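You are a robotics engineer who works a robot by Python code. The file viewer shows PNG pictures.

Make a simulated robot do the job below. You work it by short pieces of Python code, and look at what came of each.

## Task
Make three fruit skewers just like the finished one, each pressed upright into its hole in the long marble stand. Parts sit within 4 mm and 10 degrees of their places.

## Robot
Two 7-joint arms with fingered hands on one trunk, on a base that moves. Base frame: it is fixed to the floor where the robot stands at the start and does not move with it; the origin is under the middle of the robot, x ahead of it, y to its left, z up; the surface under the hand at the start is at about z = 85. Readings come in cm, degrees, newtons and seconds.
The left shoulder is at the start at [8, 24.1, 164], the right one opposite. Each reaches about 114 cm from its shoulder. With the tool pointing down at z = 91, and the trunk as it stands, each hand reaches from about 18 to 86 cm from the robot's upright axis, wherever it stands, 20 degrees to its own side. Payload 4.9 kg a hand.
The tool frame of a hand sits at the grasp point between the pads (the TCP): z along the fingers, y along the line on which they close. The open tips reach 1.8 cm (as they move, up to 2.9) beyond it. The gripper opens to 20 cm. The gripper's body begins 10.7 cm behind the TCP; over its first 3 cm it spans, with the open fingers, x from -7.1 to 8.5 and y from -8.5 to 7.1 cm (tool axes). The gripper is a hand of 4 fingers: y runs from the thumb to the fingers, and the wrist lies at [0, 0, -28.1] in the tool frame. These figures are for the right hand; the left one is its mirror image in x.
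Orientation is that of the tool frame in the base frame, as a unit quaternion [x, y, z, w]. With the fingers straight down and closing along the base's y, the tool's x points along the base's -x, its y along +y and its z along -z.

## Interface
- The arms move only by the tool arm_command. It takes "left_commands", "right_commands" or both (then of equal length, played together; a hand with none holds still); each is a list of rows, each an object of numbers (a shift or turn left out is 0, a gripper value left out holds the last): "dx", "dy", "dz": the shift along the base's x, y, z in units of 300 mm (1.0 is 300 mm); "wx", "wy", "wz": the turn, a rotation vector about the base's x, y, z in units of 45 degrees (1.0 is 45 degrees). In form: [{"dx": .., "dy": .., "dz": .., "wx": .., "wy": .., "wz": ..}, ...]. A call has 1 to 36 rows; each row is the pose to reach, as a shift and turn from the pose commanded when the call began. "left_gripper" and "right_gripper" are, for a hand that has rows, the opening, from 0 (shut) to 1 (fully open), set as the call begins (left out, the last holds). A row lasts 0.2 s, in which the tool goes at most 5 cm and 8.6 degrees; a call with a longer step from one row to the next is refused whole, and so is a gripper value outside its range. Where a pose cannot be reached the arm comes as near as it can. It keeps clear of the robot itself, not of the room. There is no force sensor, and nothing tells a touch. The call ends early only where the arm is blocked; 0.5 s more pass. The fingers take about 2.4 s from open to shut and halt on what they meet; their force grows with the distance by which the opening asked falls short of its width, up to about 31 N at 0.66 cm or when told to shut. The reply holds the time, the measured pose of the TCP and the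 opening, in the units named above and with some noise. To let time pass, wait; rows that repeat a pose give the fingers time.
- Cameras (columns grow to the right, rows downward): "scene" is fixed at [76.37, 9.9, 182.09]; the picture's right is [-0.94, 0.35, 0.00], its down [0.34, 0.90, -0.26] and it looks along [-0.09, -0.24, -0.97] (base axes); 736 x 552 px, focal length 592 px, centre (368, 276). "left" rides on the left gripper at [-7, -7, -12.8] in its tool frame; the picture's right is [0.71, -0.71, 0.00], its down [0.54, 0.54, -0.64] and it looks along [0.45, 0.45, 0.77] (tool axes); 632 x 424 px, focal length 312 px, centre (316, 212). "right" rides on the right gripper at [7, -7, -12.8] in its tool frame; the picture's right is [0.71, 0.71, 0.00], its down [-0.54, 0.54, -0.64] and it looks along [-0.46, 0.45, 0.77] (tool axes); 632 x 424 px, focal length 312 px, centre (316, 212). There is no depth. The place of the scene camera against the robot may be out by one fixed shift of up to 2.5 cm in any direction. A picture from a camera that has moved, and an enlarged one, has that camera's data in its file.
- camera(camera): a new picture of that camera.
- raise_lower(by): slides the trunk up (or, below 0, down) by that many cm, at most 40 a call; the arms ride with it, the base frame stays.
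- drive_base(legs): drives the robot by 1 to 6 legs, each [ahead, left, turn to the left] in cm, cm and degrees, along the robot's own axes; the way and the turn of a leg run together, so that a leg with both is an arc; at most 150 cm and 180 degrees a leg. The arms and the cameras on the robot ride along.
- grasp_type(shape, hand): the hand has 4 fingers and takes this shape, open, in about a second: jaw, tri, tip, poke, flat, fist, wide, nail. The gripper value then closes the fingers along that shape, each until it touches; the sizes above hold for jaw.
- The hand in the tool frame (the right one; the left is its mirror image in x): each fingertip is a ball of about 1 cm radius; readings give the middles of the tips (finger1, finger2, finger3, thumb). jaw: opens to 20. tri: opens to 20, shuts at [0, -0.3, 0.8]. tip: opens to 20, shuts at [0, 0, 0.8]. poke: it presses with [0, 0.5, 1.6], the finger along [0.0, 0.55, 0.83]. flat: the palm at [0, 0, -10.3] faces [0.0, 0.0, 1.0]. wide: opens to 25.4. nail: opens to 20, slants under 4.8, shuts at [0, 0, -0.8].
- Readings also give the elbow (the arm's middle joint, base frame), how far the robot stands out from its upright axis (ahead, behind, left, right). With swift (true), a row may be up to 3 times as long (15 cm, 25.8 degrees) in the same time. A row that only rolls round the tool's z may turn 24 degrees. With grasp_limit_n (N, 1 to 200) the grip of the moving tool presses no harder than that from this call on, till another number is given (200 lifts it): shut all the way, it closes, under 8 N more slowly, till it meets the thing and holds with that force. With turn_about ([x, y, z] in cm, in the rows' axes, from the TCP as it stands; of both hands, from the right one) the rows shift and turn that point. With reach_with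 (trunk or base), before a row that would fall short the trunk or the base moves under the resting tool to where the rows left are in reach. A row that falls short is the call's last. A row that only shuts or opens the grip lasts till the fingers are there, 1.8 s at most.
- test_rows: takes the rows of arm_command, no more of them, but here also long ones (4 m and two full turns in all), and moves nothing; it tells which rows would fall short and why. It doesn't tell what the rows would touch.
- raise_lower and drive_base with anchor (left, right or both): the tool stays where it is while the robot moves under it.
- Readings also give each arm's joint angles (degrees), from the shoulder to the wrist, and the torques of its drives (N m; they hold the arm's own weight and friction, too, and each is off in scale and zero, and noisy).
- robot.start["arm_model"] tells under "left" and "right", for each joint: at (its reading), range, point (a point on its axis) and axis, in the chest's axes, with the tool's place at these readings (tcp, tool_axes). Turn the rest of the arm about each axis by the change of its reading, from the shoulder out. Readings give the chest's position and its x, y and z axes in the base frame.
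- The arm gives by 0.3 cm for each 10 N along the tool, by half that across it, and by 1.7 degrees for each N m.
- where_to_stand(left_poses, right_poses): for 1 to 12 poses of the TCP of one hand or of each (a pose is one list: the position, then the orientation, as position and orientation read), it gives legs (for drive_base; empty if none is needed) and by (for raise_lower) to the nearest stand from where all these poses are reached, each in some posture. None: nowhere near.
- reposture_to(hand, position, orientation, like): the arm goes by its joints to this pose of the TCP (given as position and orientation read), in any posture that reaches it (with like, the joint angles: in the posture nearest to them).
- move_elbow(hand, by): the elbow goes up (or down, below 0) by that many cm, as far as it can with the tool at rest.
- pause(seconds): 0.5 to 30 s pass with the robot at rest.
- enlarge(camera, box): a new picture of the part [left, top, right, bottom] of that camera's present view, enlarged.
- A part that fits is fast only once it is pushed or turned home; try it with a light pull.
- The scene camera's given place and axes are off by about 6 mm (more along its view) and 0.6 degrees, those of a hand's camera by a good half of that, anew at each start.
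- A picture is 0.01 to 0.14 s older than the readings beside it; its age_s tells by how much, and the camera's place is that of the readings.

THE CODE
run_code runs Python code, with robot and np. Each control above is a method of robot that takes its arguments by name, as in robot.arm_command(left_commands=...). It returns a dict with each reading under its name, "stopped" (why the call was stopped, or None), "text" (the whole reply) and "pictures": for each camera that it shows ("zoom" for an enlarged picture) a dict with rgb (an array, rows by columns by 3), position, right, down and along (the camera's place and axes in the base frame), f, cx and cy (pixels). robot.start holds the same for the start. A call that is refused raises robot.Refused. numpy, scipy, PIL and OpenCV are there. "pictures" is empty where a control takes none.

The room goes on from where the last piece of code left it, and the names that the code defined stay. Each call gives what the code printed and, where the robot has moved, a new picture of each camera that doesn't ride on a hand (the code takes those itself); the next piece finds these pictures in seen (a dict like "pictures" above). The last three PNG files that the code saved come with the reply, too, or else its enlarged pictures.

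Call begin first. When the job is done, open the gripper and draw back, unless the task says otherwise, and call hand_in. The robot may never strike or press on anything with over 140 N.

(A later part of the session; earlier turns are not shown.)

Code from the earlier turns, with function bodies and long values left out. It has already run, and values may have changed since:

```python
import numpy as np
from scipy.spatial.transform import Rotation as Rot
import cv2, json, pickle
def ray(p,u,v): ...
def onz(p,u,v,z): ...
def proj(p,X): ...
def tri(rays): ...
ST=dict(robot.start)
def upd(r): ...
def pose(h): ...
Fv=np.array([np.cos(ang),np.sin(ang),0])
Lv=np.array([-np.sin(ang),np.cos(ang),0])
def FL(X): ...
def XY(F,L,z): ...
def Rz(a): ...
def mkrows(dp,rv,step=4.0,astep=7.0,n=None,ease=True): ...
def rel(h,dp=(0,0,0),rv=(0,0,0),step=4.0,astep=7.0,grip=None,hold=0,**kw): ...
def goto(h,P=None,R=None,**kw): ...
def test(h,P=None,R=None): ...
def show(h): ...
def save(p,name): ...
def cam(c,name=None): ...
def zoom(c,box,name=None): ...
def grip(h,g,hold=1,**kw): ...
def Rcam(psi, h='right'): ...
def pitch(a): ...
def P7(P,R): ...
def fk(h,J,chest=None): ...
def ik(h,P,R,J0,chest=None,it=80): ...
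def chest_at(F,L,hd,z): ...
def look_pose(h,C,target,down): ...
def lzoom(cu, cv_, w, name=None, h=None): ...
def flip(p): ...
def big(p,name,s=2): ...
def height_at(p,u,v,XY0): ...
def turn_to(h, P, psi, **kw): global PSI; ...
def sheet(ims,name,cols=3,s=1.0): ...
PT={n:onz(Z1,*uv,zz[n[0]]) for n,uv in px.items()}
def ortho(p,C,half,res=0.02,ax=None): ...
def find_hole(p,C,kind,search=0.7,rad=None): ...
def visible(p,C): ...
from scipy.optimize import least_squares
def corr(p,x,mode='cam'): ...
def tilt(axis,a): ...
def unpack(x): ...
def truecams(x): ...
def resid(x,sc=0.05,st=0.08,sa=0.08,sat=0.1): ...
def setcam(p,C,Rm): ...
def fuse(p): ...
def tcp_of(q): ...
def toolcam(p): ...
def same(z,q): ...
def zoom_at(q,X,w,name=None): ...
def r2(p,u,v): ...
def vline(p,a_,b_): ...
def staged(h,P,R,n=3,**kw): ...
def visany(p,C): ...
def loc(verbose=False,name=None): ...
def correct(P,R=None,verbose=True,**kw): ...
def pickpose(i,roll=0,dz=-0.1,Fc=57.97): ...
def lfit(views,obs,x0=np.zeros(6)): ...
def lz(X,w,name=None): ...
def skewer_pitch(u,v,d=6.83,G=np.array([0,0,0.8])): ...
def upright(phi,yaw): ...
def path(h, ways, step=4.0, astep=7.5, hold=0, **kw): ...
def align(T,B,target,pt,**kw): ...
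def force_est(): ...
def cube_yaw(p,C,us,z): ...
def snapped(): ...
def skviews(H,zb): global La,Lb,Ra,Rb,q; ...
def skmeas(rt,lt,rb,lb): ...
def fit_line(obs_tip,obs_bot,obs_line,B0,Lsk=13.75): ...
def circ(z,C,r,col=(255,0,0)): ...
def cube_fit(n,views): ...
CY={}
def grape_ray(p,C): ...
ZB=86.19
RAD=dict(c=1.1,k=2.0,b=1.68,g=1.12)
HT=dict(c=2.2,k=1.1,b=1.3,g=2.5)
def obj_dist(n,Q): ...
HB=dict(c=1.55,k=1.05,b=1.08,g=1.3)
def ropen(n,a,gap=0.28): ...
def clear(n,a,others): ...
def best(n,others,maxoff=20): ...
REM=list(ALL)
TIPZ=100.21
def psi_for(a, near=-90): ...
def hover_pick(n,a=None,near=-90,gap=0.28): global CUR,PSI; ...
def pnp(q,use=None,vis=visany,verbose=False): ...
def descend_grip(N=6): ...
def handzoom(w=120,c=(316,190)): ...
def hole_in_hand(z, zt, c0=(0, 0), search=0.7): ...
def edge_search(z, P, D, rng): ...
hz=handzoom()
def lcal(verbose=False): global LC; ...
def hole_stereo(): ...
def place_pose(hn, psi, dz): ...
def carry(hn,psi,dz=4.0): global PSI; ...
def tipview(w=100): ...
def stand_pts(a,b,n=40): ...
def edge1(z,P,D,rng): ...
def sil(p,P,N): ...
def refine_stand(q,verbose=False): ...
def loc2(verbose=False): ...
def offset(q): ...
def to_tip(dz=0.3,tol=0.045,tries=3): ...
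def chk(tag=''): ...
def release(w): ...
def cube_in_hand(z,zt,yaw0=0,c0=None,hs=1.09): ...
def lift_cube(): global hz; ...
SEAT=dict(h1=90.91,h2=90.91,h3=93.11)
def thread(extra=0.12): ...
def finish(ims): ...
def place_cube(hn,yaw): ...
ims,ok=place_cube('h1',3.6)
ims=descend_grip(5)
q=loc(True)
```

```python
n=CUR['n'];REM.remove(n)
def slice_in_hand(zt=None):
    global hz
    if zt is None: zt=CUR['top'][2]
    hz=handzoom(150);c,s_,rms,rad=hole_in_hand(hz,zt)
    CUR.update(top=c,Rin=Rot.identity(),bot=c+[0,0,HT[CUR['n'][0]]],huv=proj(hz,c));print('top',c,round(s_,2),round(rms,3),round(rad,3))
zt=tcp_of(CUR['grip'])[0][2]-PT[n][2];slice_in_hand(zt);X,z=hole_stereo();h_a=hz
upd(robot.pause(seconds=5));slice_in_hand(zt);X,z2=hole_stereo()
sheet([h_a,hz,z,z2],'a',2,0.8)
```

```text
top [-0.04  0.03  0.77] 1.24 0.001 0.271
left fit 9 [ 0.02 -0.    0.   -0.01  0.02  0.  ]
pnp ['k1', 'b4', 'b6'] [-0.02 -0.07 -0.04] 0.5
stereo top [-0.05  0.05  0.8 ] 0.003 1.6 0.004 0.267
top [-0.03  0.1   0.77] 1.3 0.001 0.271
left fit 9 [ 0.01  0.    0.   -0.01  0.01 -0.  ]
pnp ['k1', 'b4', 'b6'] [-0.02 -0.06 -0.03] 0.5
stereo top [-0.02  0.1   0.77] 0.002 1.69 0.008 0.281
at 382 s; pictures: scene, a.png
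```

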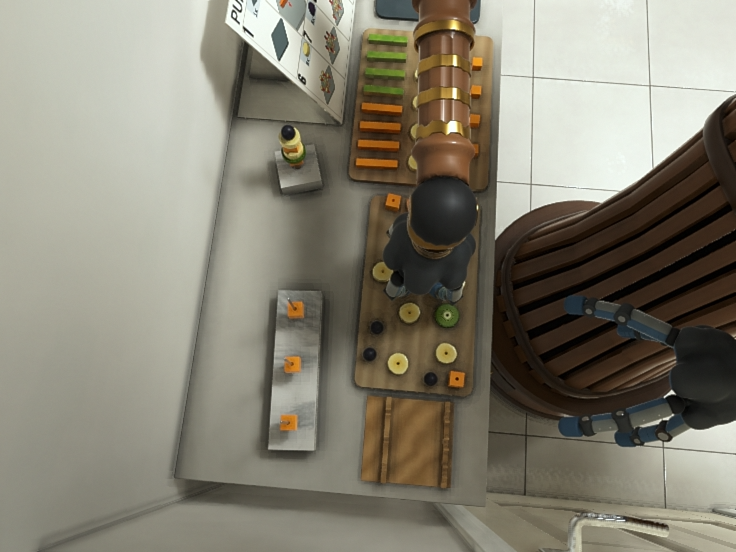

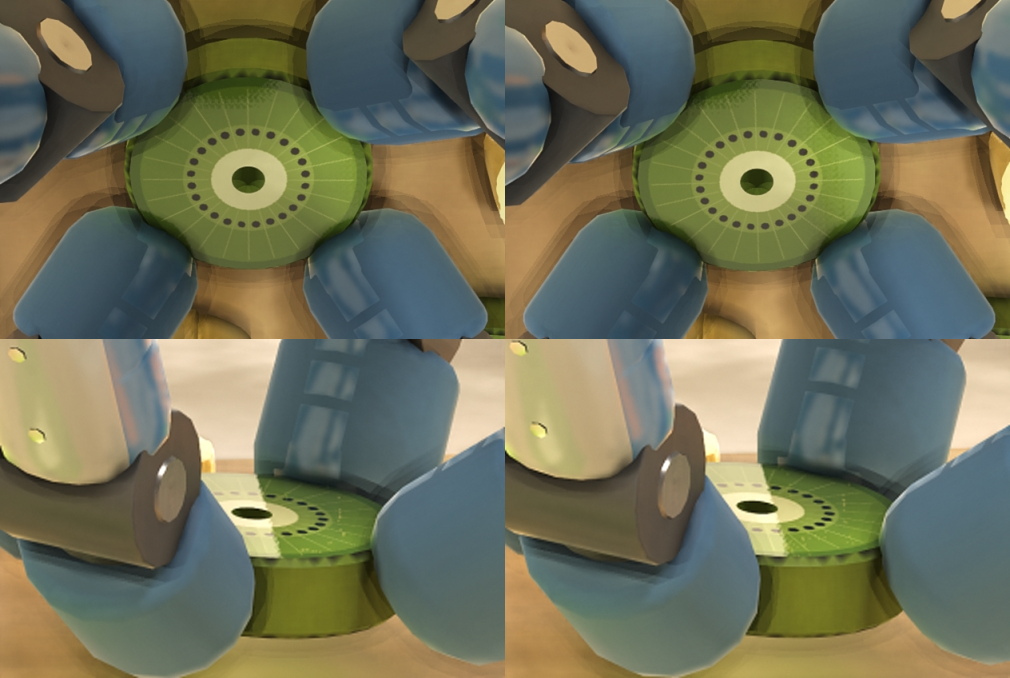

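```python
def refresh():
    n=CUR['n']
    if n[0] in 'kb':
        z=handzoom(150);c,s_,rms,rad=hole_in_hand(z,CUR['top'][2],CUR['top'][:2],0.4)
        if rms<0.03: CUR['bot']=CUR['bot']+c-CUR['top'];CUR['top']=c
        else: print('hole not found',s_,rms)
def to_tip(dz=0.3,tol=0.05,tries=3):
    for k in range(tries+1):
        refresh();q=loc2(k==0);o=offset(q)
        if abs(o[2]-dz)<0.15 and np.hypot(*o[:2])<tol or k==tries: break
        P,R=place_pose(CUR['hn'],CUR['psi'],dz);pt,qt=tcp_of(q)
        if k==0: rel('right',P-pt,(R*qt.inv()).as_rotvec(),step=1.0,hold=2)
        else: rel('right',np.array([0,0,dz])-o,step=1.0,hold=1)
    print('offset',FL(o),'after',k,'top',CUR['top']);return q
CUR['top']=X;CUR['bot']=X+[0,0,1.1]
carry('h3',-118,dz=2.5)
q=to_tip()
sheet([handzoom(150),lz(PT['h3']+[0,0,12],60)],'a',2)
```

```text
stand 34 shift [-0.09 -0.05 -0.02] sd [0.02 0.04 0.06]
offset [-0.03  0.03  0.3 ] after 2 top [-0.02  0.06  0.77]
at 387 s; pictures: scene, a.png
```

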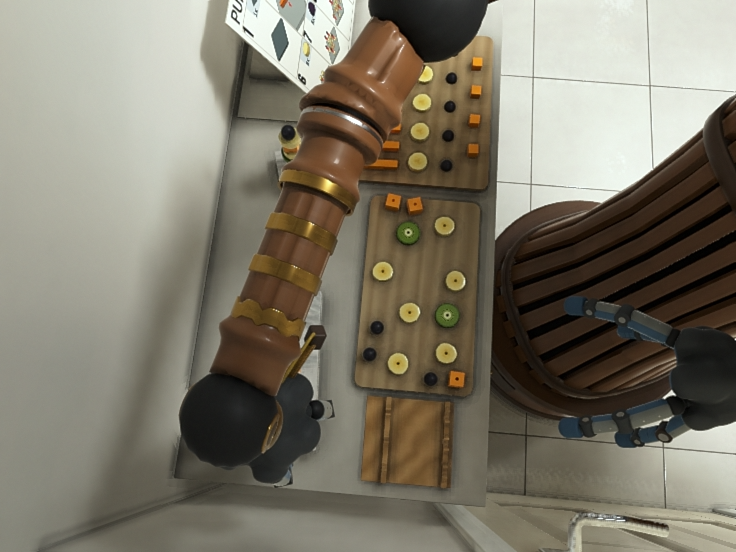

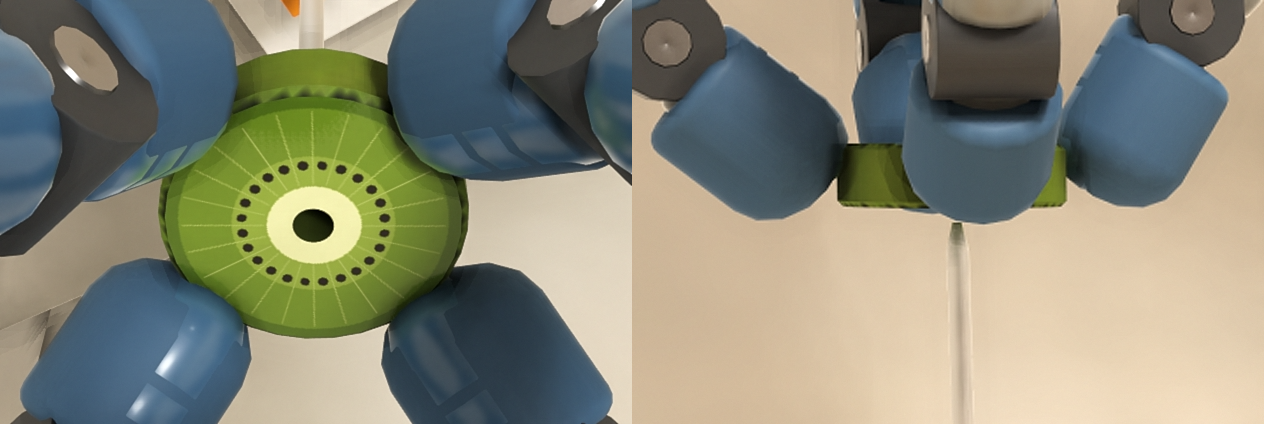

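```python
rel('right',-0.04*Lv,hold=1)
ims,ok=thread(0.08)
if ok:
    finish(ims)
    hover_pick('k3',a=40)
    ims+=descend_grip(5)
sheet(ims,'a',3,0.7)
```

```text
in off [-0.03  0.02 -0.53] tq [33.15, 15.51, 8.81, 0.01] tipz [0.81, 0.82, 0.7, 0.69]
hole shift [-0.01  0.05  0.  ]
through off [ 0.02 -0.06 -1.92] tq [33.93, 15.59, 7.93, -0.1] tipz [0.81, 0.82, 0.7, 0.69]
down off [ 0.03  0.06 -5.06] tq [34.42, 13.81, 7.52, 0.1] tipz [0.81, 0.82, 0.73, 0.69]
down off [ 0.02 -0.09 -6.6 ] tq [33.91, 14.27, 8.55, -0.1] tipz [0.81, 0.82, 0.73, 0.69]
seat off [ 0.08  0.   -7.16] tq [32.56, 12.2, 6.61, 0.03] tipz [0.86, 0.71, 0.73, 0.77]
k3 a 40 psi -95 w 4.4 clear 1.27 4.36 [[3.17, 0.0, 0.81], [0.07, 3.22, 0.76], [-3.09, 0.02, 0.76], [-0.04, -3.23, 0.77]] [ 57.3  -18.34 124.93]
pnp ['cF', 'k3', 'b2', 'b3', 'b5'] [-0.06 -0.03  0.  ] 0.8
at [-0.05  0.14  0.22] [[3.17, 0.0, 0.81], [0.08, 3.06, 0.76], [-3.09, 0.02, 0.76], [-0.04, -3.23, 0.77]]
shut 3.64 [[2.81, -0.05, 0.76], [0.02, 2.68, 0.86], [-2.52, -0.03, 0.83], [0.0, -2.88, 0.87]]
pnp ['cF', 'b2', 'b3', 'b5'] [-0.07 -0.02  0.01] 1.2
at 406 s; pictures: scene, a.png
```

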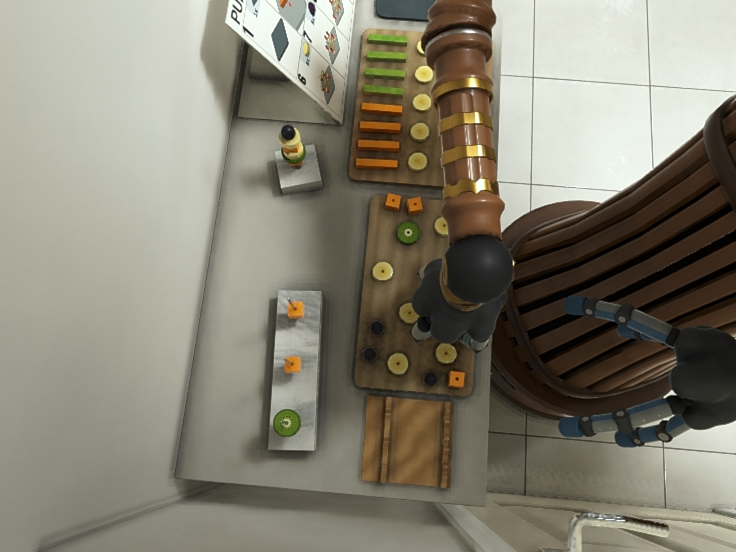

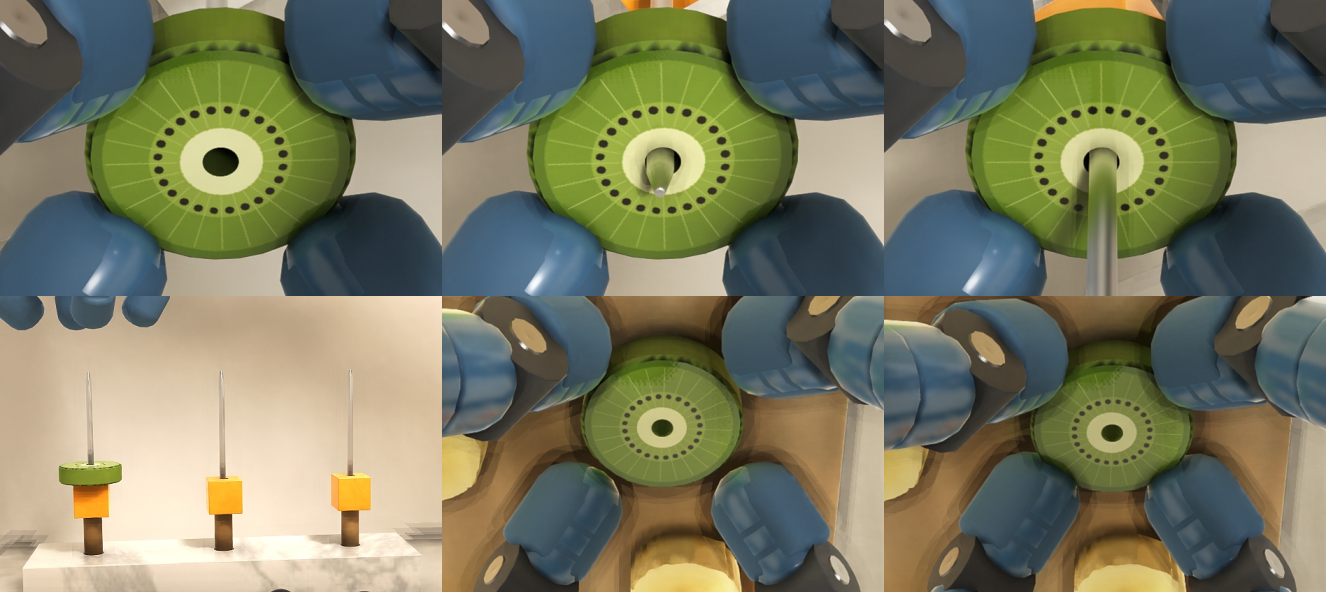

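```python
HB.update(k=1.08,b=1.12)
def place_slice(hn,psi=-118):
    n=CUR['n'];rel('right',[0,0,1.6],step=0.4,hold=1);print(ST['right_width'],ST['right_fingertips']);REM.remove(n)
    zt=tcp_of(CUR['grip'])[0][2]-PT[n][2];slice_in_hand(zt);X,z=hole_stereo()
    if np.linalg.norm(X-CUR['top'])<0.15: CUR['top']=(X+CUR['top'])/2;CUR['bot']=CUR['top']+[0,0,HT[n[0]]]
    else: print('stereo not used')
    if np.linalg.norm(CUR['top'][:2])>0.45: print('ODD GRIP');return [hz,z],False
    carry(hn,psi,dz=2.5)
    q=to_tip()
    ims=[handzoom(150),lz(PT[hn]+[0,0,12],60)]
    if np.hypot(*offset(q)[:2])>0.1: return ims,False
    i2,ok=thread(0.08);ims+=i2[1:]
    if ok: finish(ims)
    return ims,ok
ims,ok=place_slice('h2')
rem=[r for r in REM]
for a in np.arange(-45,45,5): print(a,round(clear('k1',a,REM),2),end='; ')
sheet(ims,'a',3,0.7)
```

```text
3.62 [[2.81, -0.05, 0.76], [0.02, 2.68, 0.86], [-2.52, -0.03, 0.83], [0.0, -2.88, 0.87]]
top [0.09 0.01 0.82] 1.38 0.001 0.272
left fit 8 [-0.    0.02 -0.    0.01 -0.01 -0.02]
pnp ['cF', 'b2', 'b3', 'b5'] [0.02 0.   0.01] 0.8
stereo top [0.09 0.01 0.83] 0.002 1.96 0.003 0.273
stand 21 shift [0.03 0.   0.01] sd [0.01 0.06 0.05]
offset [0.04 0.03 0.18] after 2 top [ 0.09 -0.01  0.82]
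in off [-0.04  0.04 -0.49] tq [30.31, 17.94, 9.48, 0.08] tipz [0.86, 0.86, 0.83, 0.87]
hole shift [0. 0. 0.]
through off [-0.02  0.01 -1.96] tq [30.38, 17.4, 9.76, 0.0] tipz [0.86, 0.86, 0.83, 0.87]
down off [-0.04  0.12 -5.01] tq [30.96, 17.71, 9.66, -0.05] tipz [0.8, 0.86, 0.76, 0.87]
down off [ 0.01 -0.12 -6.65] tq [30.35, 16.47, 9.71, -0.1] tipz [0.8, 0.86, 0.76, 0.87]
seat off [ 0.03 -0.06 -7.09] tq [29.19, 14.72, 7.68, -0.03] tipz [0.8, 0.86, 0.72, 0.87]
-45 -0.07; -40 -0.04; -35 -0.42; -30 -0.78; -25 -1.0; -20 -1.0; -15 -1.0; -10 -1.0; -5 -1.0; 0 -1.0; 5 -0.88; 10 -0.5; 15 -0.18; 20 -0.5; 25 -0.82; 30 -0.91; 35 -0.65; 40 -0.37;
at 423 s; pictures: scene, a.png
```

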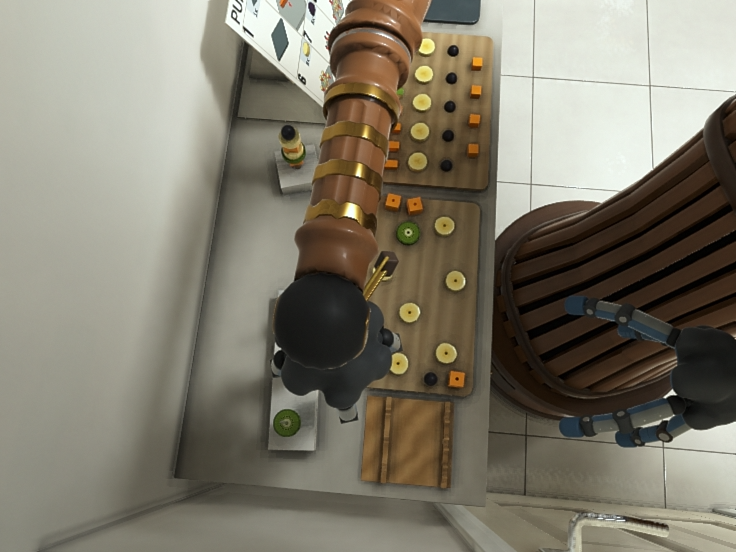

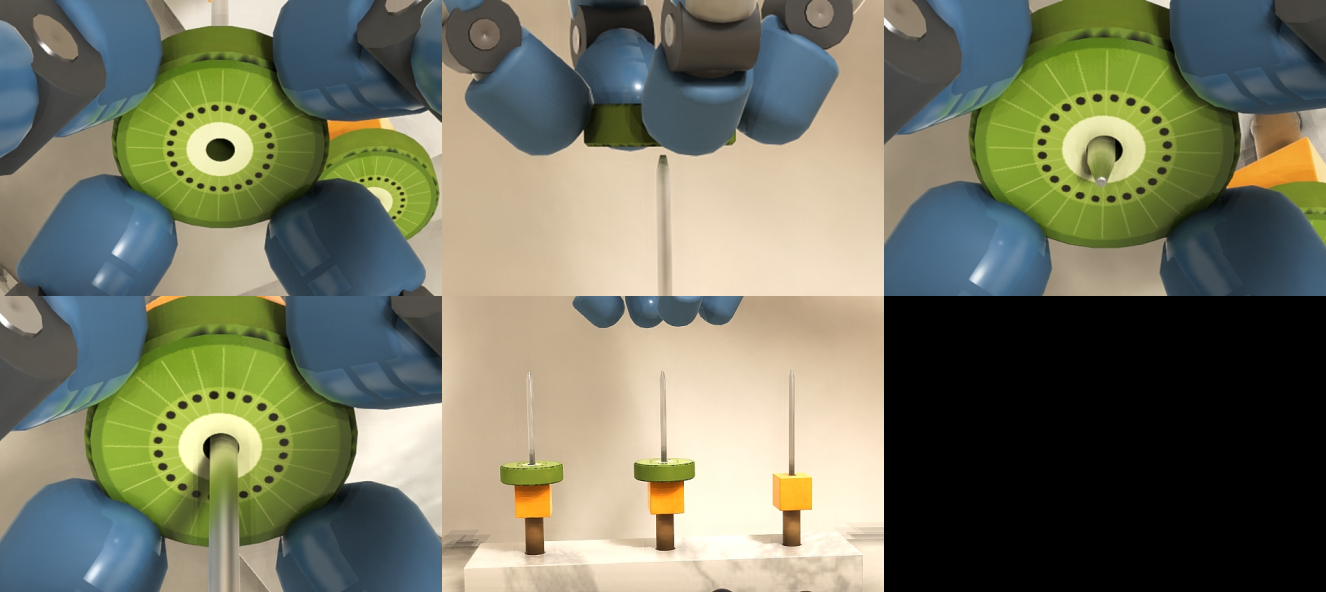

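```python
for n in REM: print(n,np.round(best(n,REM,28),2),CY.get(n))
for n in ['cA','cB','cF']:
    print(n,[(d,round(clear(n,CY[n]+d,[r for r in REM if r not in('b1','b5')]),2)) for d in range(-45,46,5)])
```

```text
cA [-37.5   -0.54] -9.5
cB [39.5  0.1] 15.5
cF [-29.5    0.16] -3.5
k1 [-42.5    0.05] None
b1 [-10.     0.48] None
b2 [-45.    1.5] None
b3 [-45.    1.5] None
b4 [-22.5   1.5] None
b5 [-2.5  -0.14] None
b6 [22.5   0.73] None
g1 [-42.5    0.44] None
g2 [32.5   0.85] None
g3 [-45.    -0.15] None
cA [(-45, np.float64(-0.18)), (-40, np.float64(0.06)), (-35, np.float64(-0.12)), (-30, np.float64(-0.43)), (-25, np.float64(-0.67)), (-20, np.float64(-0.81)), (-15, np.float64(-0.95)), (-10, np.float64(-1.0)), (-5, np.float64(-1.0)), (0, np.float64(-1.0)), (5, np.float64(-1.0)), (10, np.float64(-1.0)), (15, np.float64(-1.0)), (20, np.float64(-1.0)), (25, np.float64(-0.76)), (30, np.float64(-0.52)), (35, np.float64(-0.25)), (40, np.float64(-0.0)), (45, np.float64(-0.18))]
cB [(-45, np.float64(-0.69)), (-40, np.float64(-1.0)), (-35, np.float64(-1.0)), (-30, np.float64(-1.0)), (-25, np.float64(-1.0)), (-20, np.float64(-1.0)), (-15, np.float64(-1.0)), (-10, np.float64(-1.0)), (-5, np.float64(-1.0)), (0, np.float64(-1.0)), (5, np.float64(-0.86)), (10, np.float64(-0.6)), (15, np.float64(-0.33)), (20, np.float64(-0.05)), (25, np.float64(0.06)), (30, np.float64(-0.16)), (35, np.float64(-0.37)), (40, np.float64(-0.52)), (45, np.float64(-0.69))]
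cF [(-45, np.float64(0.11)), (-40, np.float64(0.37)), (-35, np.float64(0.62)), (-30, np.float64(0.38)), (-25, np.float64(0.17)), (-20, np.float64(-0.05)), (-15, np.float64(-0.29)), (-10, np.float64(-0.5)), (-5, np.float64(-0.69)), (0, np.float64(-0.85)), (5, np.float64(-0.96)), (10, np.float64(-1.02)), (15, np.float64(-1.02)), (20, np.float64(-0.95)), (25, np.float64(-0.8)), (30, np.float64(-0.6)), (35, np.float64(-0.38)), (40, np.float64(-0.17)), (45, np.float64(0.11))]
at 423 s; pictures: none, as the robot has not moved
```

```python
hover_pick('b1')
i0=descend_grip(5)
ims,ok=place_slice('h3')
sheet(i0[1:]+ims,'a',3,0.7)
```

```text
b1 a -10.0 psi -55.0 w 3.8 clear 0.48 3.86 [[2.86, 0.0, 0.85], [-0.02, 2.95, 0.85], [-2.82, -0.08, 0.79], [-0.04, -2.9, 0.86]] [ 57.89 -32.42 130.84]
pnp ['cA', 'b1', 'b3'] [-0.08  0.03 -0.06] 1.2
at [-0.08  0.    0.05] [[2.86, 0.0, 0.85], [-0.02, 2.95, 0.85], [-2.82, -0.08, 0.79], [-0.04, -2.9, 0.86]]
shut 3.01 [[2.46, 0.0, 0.71], [0.05, 2.32, 0.82], [-2.55, -0.04, 0.68], [-0.04, -2.4, 0.74]]
pnp ['cB', 'b2'] [-0.06 -0.06  0.06] 0.9
3.01 [[2.46, 0.0, 0.71], [0.05, 2.32, 0.82], [-2.55, -0.04, 0.68], [-0.04, -2.4, 0.74]]
top [-0.08  0.06  0.79] 0.43 0.013 0.197
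left fit 7 [-0.01 -0.06 -0.01  0.01 -0.01  0.02]
pnp ['cA', 'k1'] [ 0.04 -0.01 -0.01] 2.4
stereo top [-0.02 -0.03  0.63] 0.032 0.46 0.038 0.232
stereo not used
hole not found 0.30063989758491516 0.03252762732544898
stand 32 shift [-0.03  0.03  0.  ] sd [0.01 0.04 0.05]
hole not found 0.30158475041389465 0.032930098819821486
hole not found 0.2985507845878601 0.03257128231511754
hole not found 0.3002614676952362 0.03227443068212359
offset [0.07 0.12 0.16] after 3 top [-0.08  0.06  0.79]
at 440 s; pictures: scene, a.png
```

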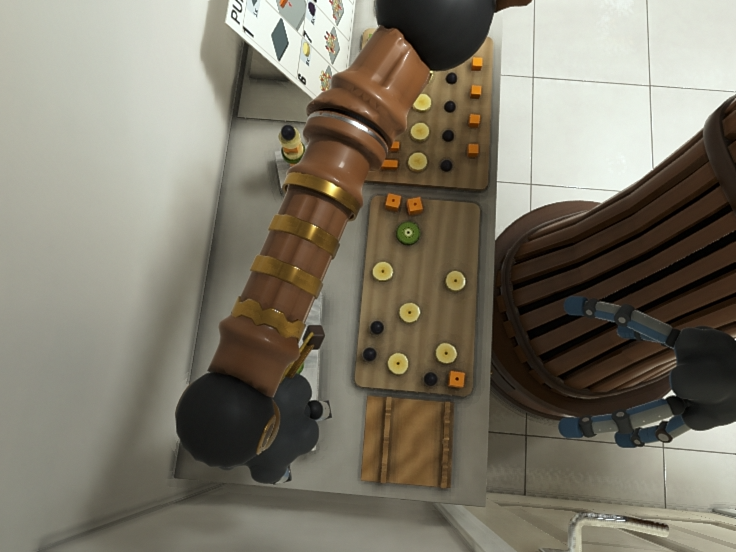

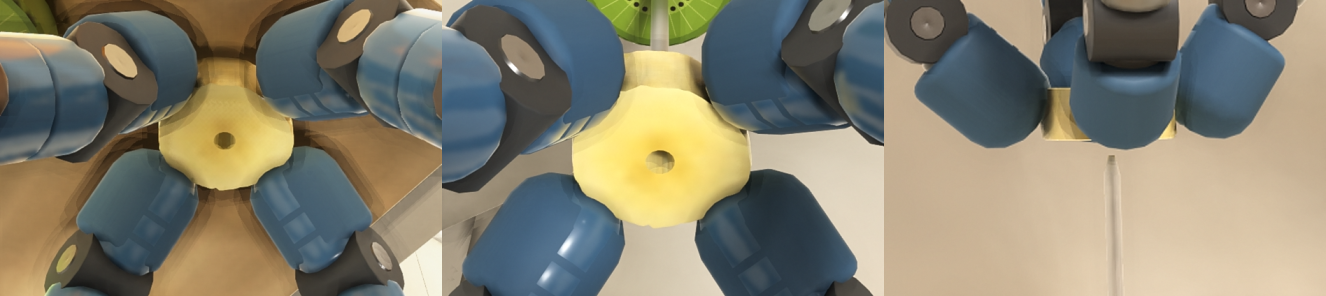

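```python
_old_hole=hole_in_hand
def hole_in_hand(z,zt,c0=(0,0),search=0.7):
    c,s_,rms,rad=_old_hole(z,zt,c0,search)
    th=np.linspace(0,2*np.pi,48,endpoint=False);U=np.c_[np.cos(th),np.sin(th),0*th];D=np.c_[-np.sin(th),np.cos(th),0*th]
    k=z['f']/np.linalg.norm(c-z['position']);r0=0.272
    g=cv2.GaussianBlur(z['rgb'].astype(np.float32),(0,0),1.0);gx=cv2.Sobel(g,-1,1,0)/8;gy=cv2.Sobel(g,-1,0,1)/8
    best=(-1,None)
    for dx in np.arange(-0.12,0.121,0.015):
        for dy in np.arange(-0.12,0.121,0.015):
            cc=c+[dx,dy,0];uv=(proj(z,cc+r0*U)-0.5).astype(np.float32)[None]
            m=np.sqrt((cv2.remap(gx,uv[...,0],uv[...,1],1)**2+cv2.remap(gy,uv[...,0],uv[...,1],1)**2).sum(-1))
            sc=np.sqrt(m).mean()
            if sc>best[0]: best=(sc,cc)
    x=np.r_[best[1][:2],r0];mk=lambda x:np.r_[x[:2],zt]+x[2]*U
    for rng in(0.05*k,0.035*k):
        f,nn,st=edge_search(z,mk(x),D,max(2,rng));w=np.clip(st/3,0,1)
        s=least_squares(lambda x:np.r_[((proj(z,mk(x))-f)*nn).sum(1)*w,(x[2]-r0)/0.01],x,loss='cauchy',f_scale=1);x=s.x
    return np.r_[x[:2],zt],float(np.median(st)),float(np.median(np.abs(s.fun[:-1]))/k),x[2]
def drawhole(z):
    im=z['rgb'].copy();th=np.linspace(0,2*np.pi,16,endpoint=False)
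    for u in proj(z,CUR['top']+0.272*np.c_[np.cos(th),np.sin(th),0*th]): cv2.circle(im,tuple(np.round((u-0.5)*16).astype(int)),16,(255,0,0),-1,cv2.LINE_AA,4)
    return im
slice_in_hand(0.62)
q=to_tip()
sheet([drawhole(handzoom(150)),lz(PT['h3']+[0,0,12],60)],'a',2)
```

```text
top [-0.04  0.05  0.62] 9.59 0.003 0.264
stand 26 shift [-0.06 -0.03 -0.02] sd [0.02 0.04 0.05]
offset [-0.09 -0.06  0.27] after 3 top [-0.05  0.08  0.62]
at 442 s; pictures: scene, a.png
```

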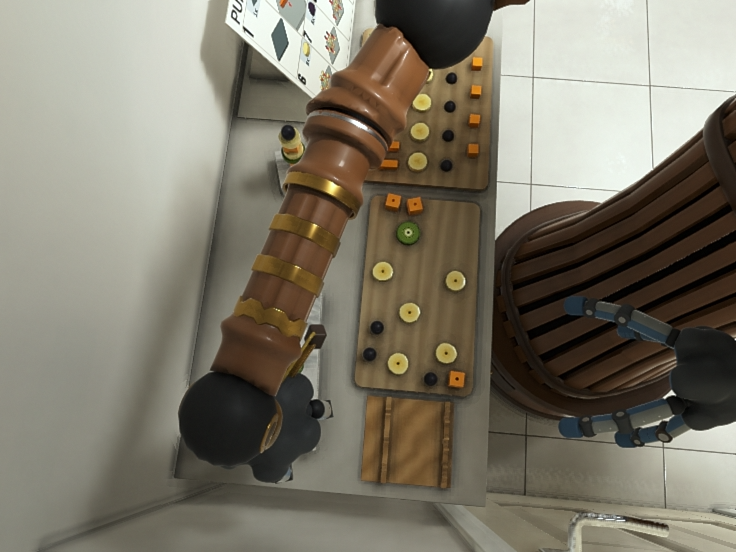

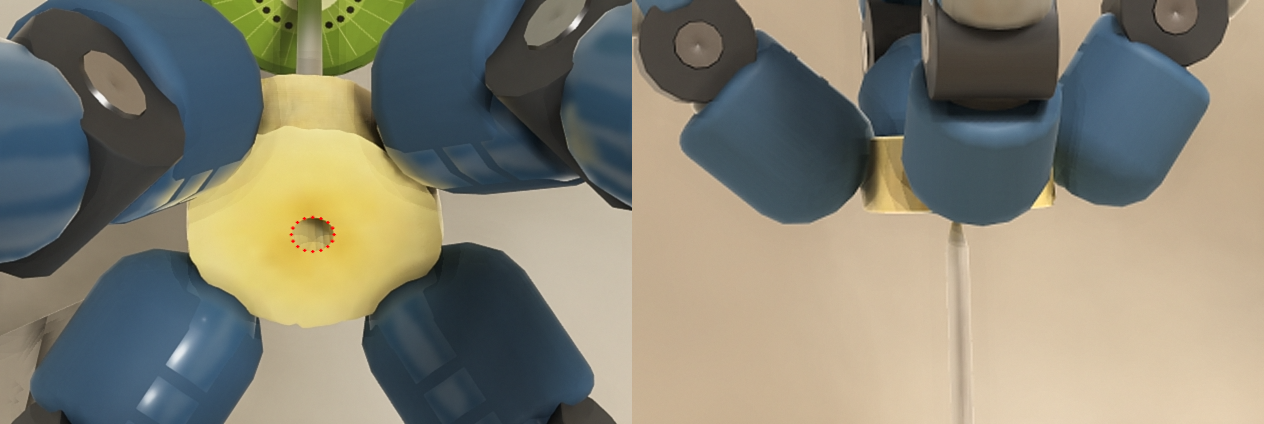

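```python
def to_tip(dz=0.3,tol=0.06,tries=4):
    for k in range(tries+1):
        refresh();q=loc2();o=offset(q)
        if abs(o[2]-dz)<0.2 and np.hypot(*o[:2])<tol or k==tries: break
        P,R=place_pose(CUR['hn'],CUR['psi'],dz);pt,qt=tcp_of(q)
        if o[2]>1: rel('right',P-pt,(R*qt.inv()).as_rotvec(),step=1.0,hold=2)
        else: rel('right',(np.array([0,0,dz])-o)*0.6,step=1.0,hold=1)
    print('offset',FL(o),'after',k,'top',CUR['top']);return q
def place_slice(hn,psi=-118):
    n=CUR['n'];rel('right',[0,0,1.6],step=0.4,hold=1);print(ST['right_width'],ST['right_fingertips']);REM.remove(n)
    zs=[tcp_of(CUR['grip'])[0][2],tcp_of(CUR['pre'])[0][2],ZB+1.12+0.8];zt=np.mean(zs)-PT[n][2]-0.02;print(np.array(zs))
    slice_in_hand(zt);X,z=hole_stereo()
    if np.linalg.norm(X-CUR['top'])<0.17: CUR['top']=(X+CUR['top'])/2;CUR['bot']=CUR['top']+[0,0,HT[n[0]]]
    else: print('stereo not used')
    if np.linalg.norm(CUR['top'][:2])>0.45: print('ODD GRIP');return [hz,z],False
    carry(hn,psi,dz=2.5)
    q=to_tip()
    ims=[drawhole(handzoom(150)),lz(PT[hn]+[0,0,12],60)]
    if np.hypot(*offset(q)[:2])>0.1: return ims,False
    i2,ok=thread(0.08);ims+=i2[1:]
    if ok: finish(ims)
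    return ims,ok
q=to_tip()
ims,ok=thread(0.08);ims=ims[1:]
if ok:
    finish(ims)
    hover_pick('b3',a=45);i0=descend_grip(5)
    i2,ok=place_slice('h2');ims+=i0[1:]+i2
sheet(ims,'a',3,0.7)
```

```text
offset [ 0.03 -0.03  0.18] after 1 top [-0.05  0.08  0.62]
in off [-0.02  0.02 -0.48] tq [34.08, 16.47, 7.86, 0.23] tipz [0.71, 0.86, 0.64, 0.68]
hole shift [ 0.   -0.02  0.  ]
through off [-0.03  0.04 -2.22] tq [34.04, 15.4, 9.31, -0.08] tipz [0.71, 0.86, 0.64, 0.68]
down off [ 0.02 -0.08 -5.25] tq [32.95, 13.58, 8.74, -0.13] tipz [0.79, 0.86, 0.73, 0.77]
seat off [ 0.05  0.04 -5.99] tq [32.78, 12.96, 7.33, 0.16] tipz [0.8, 0.86, 0.78, 0.77]
b3 a 45 psi -90 w 3.8 clear 1.5 3.81 [[2.85, 0.07, 0.8], [0.02, 2.94, 0.8], [-2.82, 0.05, 0.84], [0.02, -2.84, 0.86]] [ 54.51 -24.7  123.8 ]
pnp ['cF', 'k1', 'b2', 'b3', 'b4', 'b5'] [-0.02 -0.   -0.02] 1.4
at [0.07 0.05 0.07] [[2.85, 0.07, 0.8], [0.02, 2.94, 0.8], [-2.82, 0.05, 0.84], [0.02, -2.84, 0.86]]
shut 2.9 [[2.32, -0.02, 0.81], [0.05, 2.34, 0.79], [-2.38, -0.04, 0.8], [-0.01, -2.33, 0.83]]
pnp ['cF', 'k1', 'b2', 'b4', 'b5'] [-0.02 -0.01 -0.02] 1.0
2.9 [[2.32, -0.02, 0.81], [0.05, 2.34, 0.79], [-2.38, -0.04, 0.8], [-0.01, -2.33, 0.83]]
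[88.19 88.18 88.11]
top [0.07 0.02 0.65] 7.39 0.005 0.226
left fit 6 [ 0.02  0.01 -0.   -0.01 -0.02 -0.  ]
pnp ['cF', 'k1', 'b2', 'b4', 'b5'] [-0.05  0.    0.  ] 0.9
stereo top [0.06 0.04 0.66] 0.007 0.3 0.036 0.224
offset [0.1  0.03 0.31] after 4 top [0.03 0.04 0.66]
at 468 s; pictures: scene, a.png
```

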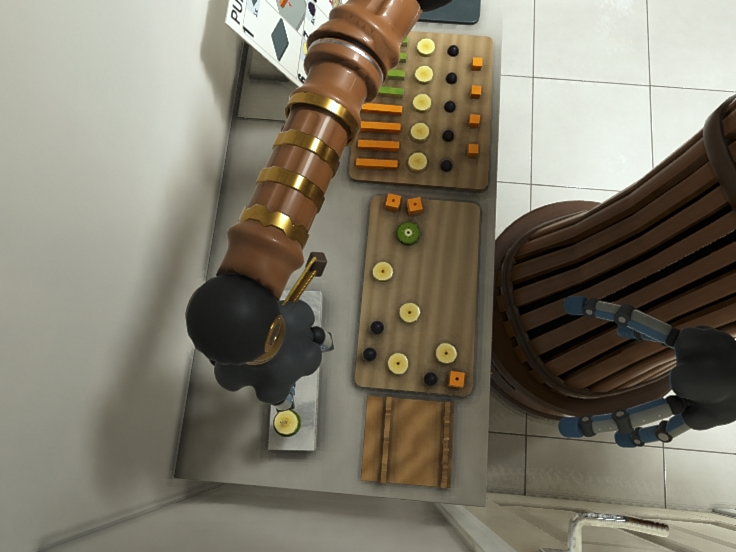

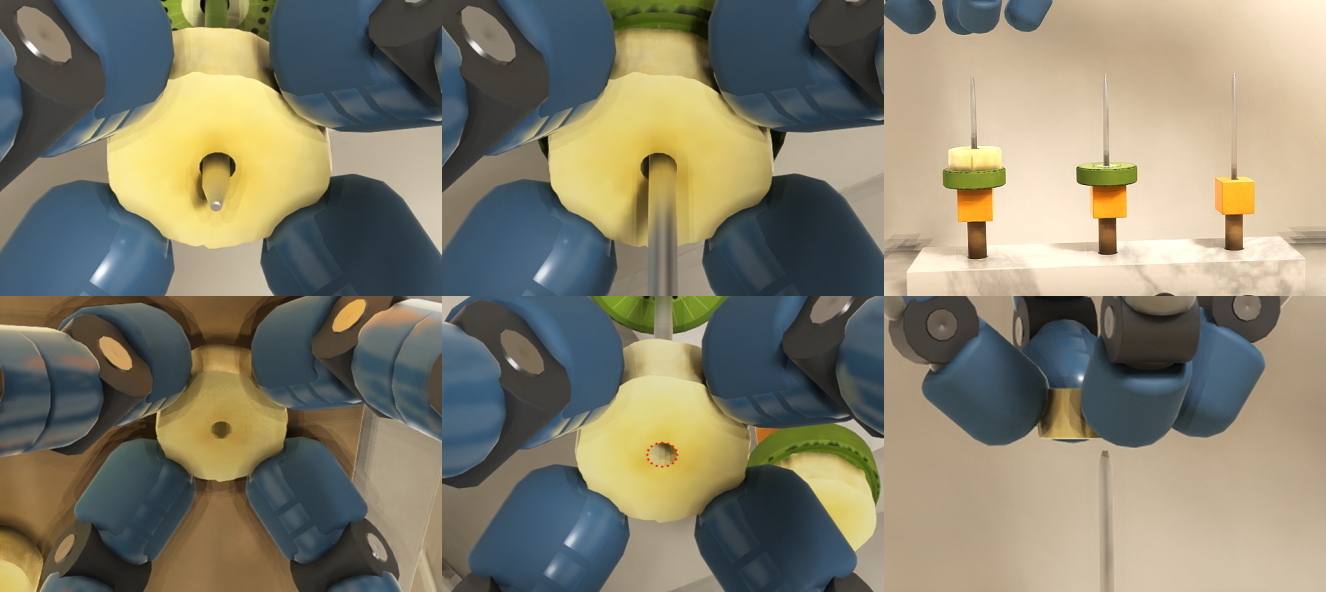

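```python
q=to_tip(tries=6)
ims=[]
if np.hypot(*offset(q)[:2])<0.09:
    ims,ok=thread(0.08);ims=ims[1:]
    if ok:
        finish(ims)
        hover_pick('cB',a=39.5,gap=0.22)
        correct(CUR['P']+[0,0,2.0],CUR['R'],step=1.2)
        q=loc(True);ims.append(zoom_at(q,CUR['P'],260));print(FL(tcp_of(q)[0]-CUR['P']))
sheet(ims,'a',2,0.9)
```

```text
offset [-0.01 -0.01  0.23] after 5 top [0.04 0.01 0.66]
in off [-0.06  0.06 -0.39] tq [29.12, 16.95, 10.66, -0.15] tipz [0.84, 0.77, 0.76, 0.74]
hole shift [ 0. -0.  0.]
through off [-0.04  0.14 -2.22] tq [30.6, 16.68, 10.61, -0.1] tipz [0.84, 0.77, 0.76, 0.74]
down off [-0.06 -0.11 -5.32] tq [30.73, 16.28, 10.51, 0.05] tipz [0.84, 0.77, 0.83, 0.74]
seat off [ 0.03  0.04 -5.99] tq [29.45, 15.29, 10.4, 0.0] tipz [0.73, 0.77, 0.83, 0.74]
cB a 39.5 psi -95.5 w 3.08 clear 0.1 2.99 [[2.5, -0.03, 0.79], [0.04, 2.42, 0.83], [-2.52, -0.02, 0.74], [0.0, -2.51, 0.78]] [ 51.24 -36.16 126.33]
pnp ['cB', 'k1', 'b4', 'b6'] [-0.07 -0.03  0.04] 1.8
corr [ 0.04 -0.11 -2.79] [-0.01 -0.29  0.44]
pnp ['k1', 'b2', 'b4'] [-0.03 -0.02 -0.03] 1.2
[ 0.18 -0.04  2.06]
at 486 s; pictures: scene, a.png
```

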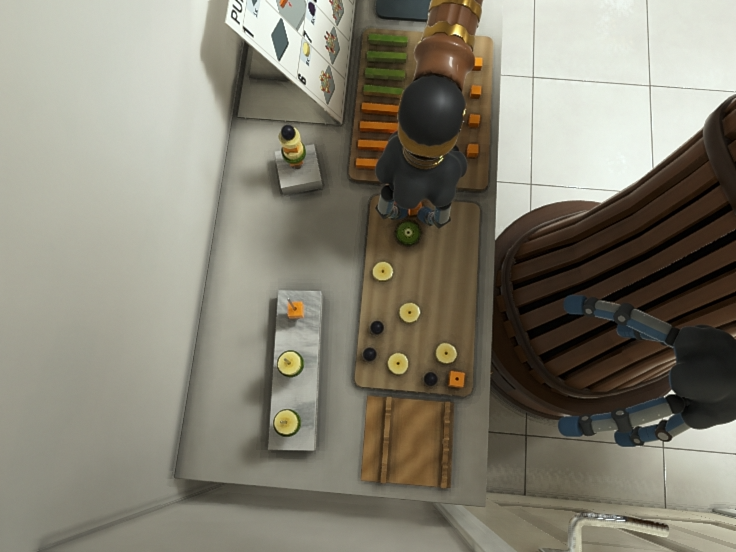

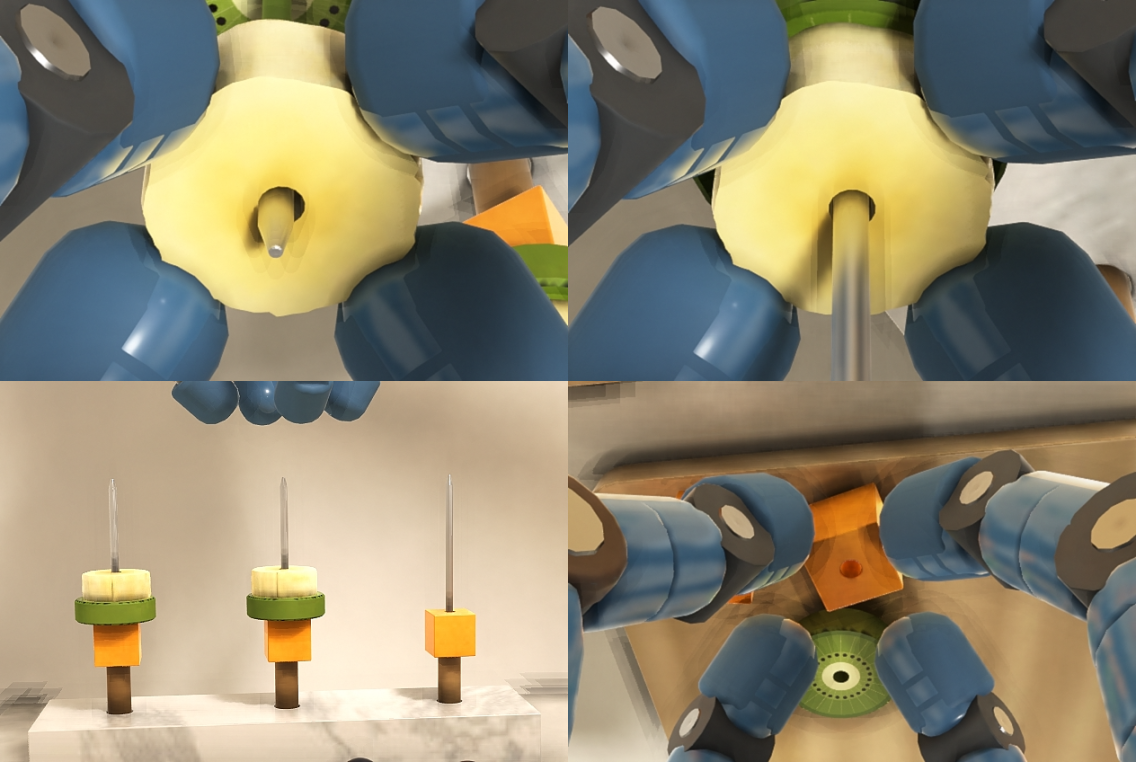

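```python
correct(CUR['P']+[0,0,2.0],CUR['R'],step=1.2,verbose=False)
ims=descend_grip(6)
ims.append(lz(CUR['P'],110))
im,X,z=lift_cube();ims.append(im)
sheet(ims,'a',2,0.9)
```

```text
pnp ['cB', 'k1', 'b2', 'b4'] [-0.02 -0.09  0.02] 2.1
at [-0.1  -0.    0.12] [[2.5, -0.03, 0.79], [0.04, 2.42, 0.83], [-2.52, -0.02, 0.74], [0.0, -2.51, 0.78]]
shut 1.96 [[1.94, -0.18, 0.71], [0.04, 1.94, 0.75], [-1.97, 0.01, 0.76], [-0.01, -2.02, 0.8]]
pnp ['k1', 'b2', 'b4'] [ 0.02 -0.06 -0.01] 0.6
1.92 [[1.93, -0.02, 0.85], [0.02, 1.93, 0.8], [-1.97, 0.01, 0.76], [-0.01, -2.02, 0.8]]
top [-0.06  0.08  0.23] rot [-0.5  -0.22 10.58] bot [-0.07  0.1   2.43] med res 0.41
left fit 8 [-0.03 -0.03  0.02 -0.    0.01  0.02]
pnp ['b2', 'b4', 'b6'] [-0.03 -0.02 -0.05] 1.4
stereo top [ 0.5  -0.18  0.08] 0.425 0.15 0.06 0.239
at 491 s; pictures: scene, a.png
```

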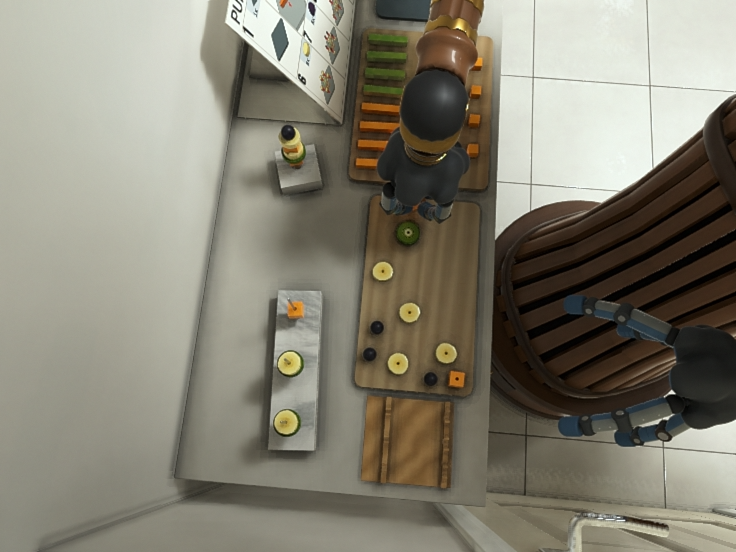

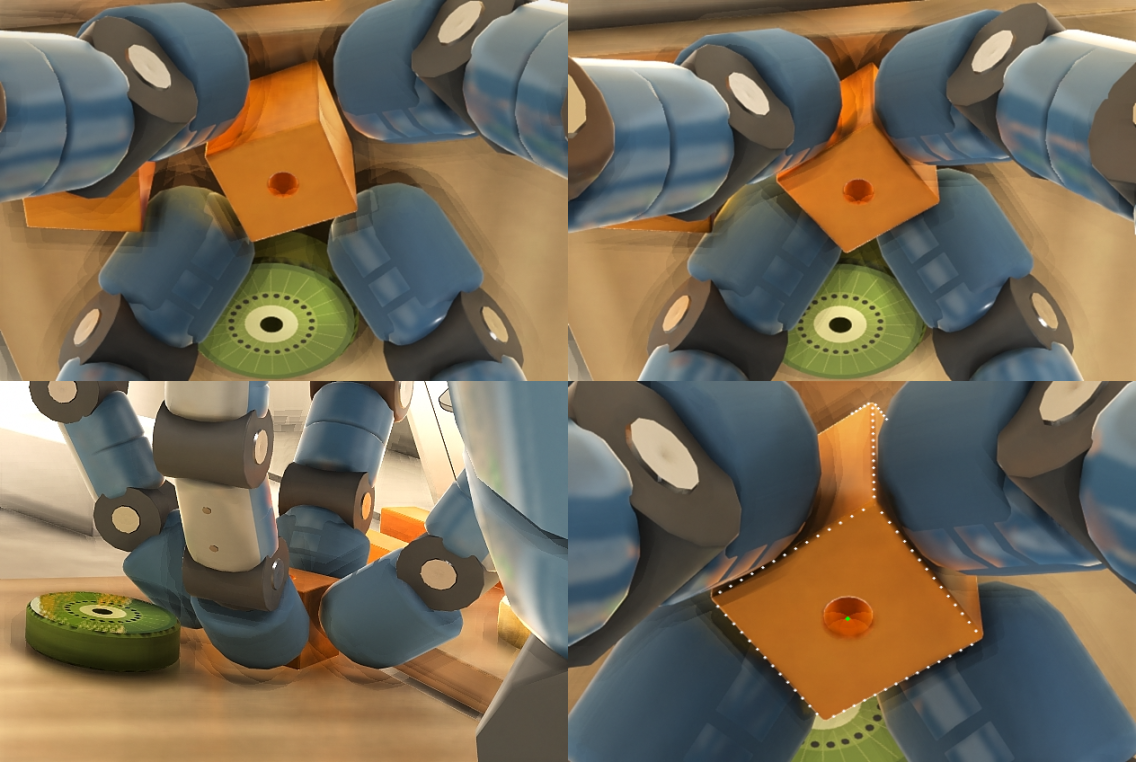

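```python
def place_cube2(hn,yaw):
    carry(hn,yaw+CUR['yawin']-135,dz=2.5)
    im2=cube_in_hand(handzoom(),CUR['top'][2]-0.05)
    q=to_tip(tries=6)
    ims=[im2,lz(PT[hn]+[0,0,12],50)]
    if np.hypot(*offset(q)[:2])>0.09: return ims,False
    i2,ok=thread();ims+=i2[1:]
    if ok: finish(ims)
    return ims,ok
ims,ok=place_cube2('h3',-11.4)
if ok:
    q=loc(True)
    hover_pick('cA',a=-9.5)
    q=loc(True);z=zoom_at(q,PT['cA'],200);circ(z,PT['cA'],0.27,(0,0,255));ims.append(z['draw'])
sheet(ims,'a',3,0.7)
```

```text
top [-0.07  0.06  0.2 ] rot [-0.7  -0.45  9.71] bot [-0.09  0.08  2.4 ] med res 0.5
offset [-0.01 -0.05  0.23] after 1 top [-0.07  0.06  0.2 ]
in off [ 0.1   0.01 -0.55] tq [34.73, 15.12, 9.39, 0.21] tipz [0.82, 0.8, 0.76, 0.8]
hole shift [0.   0.01 0.  ]
through off [-0.03 -0.03 -2.89] tq [33.71, 14.17, 10.77, 0.18] tipz [0.82, 0.8, 0.76, 0.82]
down off [-0.08  0.03 -4.22] tq [32.89, 13.32, 9.7, 0.32] tipz [0.82, 0.85, 0.76, 0.82]
seat off [ 0.06  0.04 -4.74] tq [32.23, 12.89, 9.3, 0.03] tipz [0.74, 0.85, 0.76, 0.82]
cA a -9.5 psi -54.5 w 2.76 clear 1.37 2.68 [[2.33, -0.01, 0.75], [-0.02, 2.36, 0.8], [-2.35, -0.04, 0.8], [0.05, -2.38, 0.86]] [ 54.39 -35.88 129.16]
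pnp ['cA', 'k1', 'b2', 'b5'] [ 0.   -0.06  0.03] 1.2
at 511 s; pictures: scene, a.png
```

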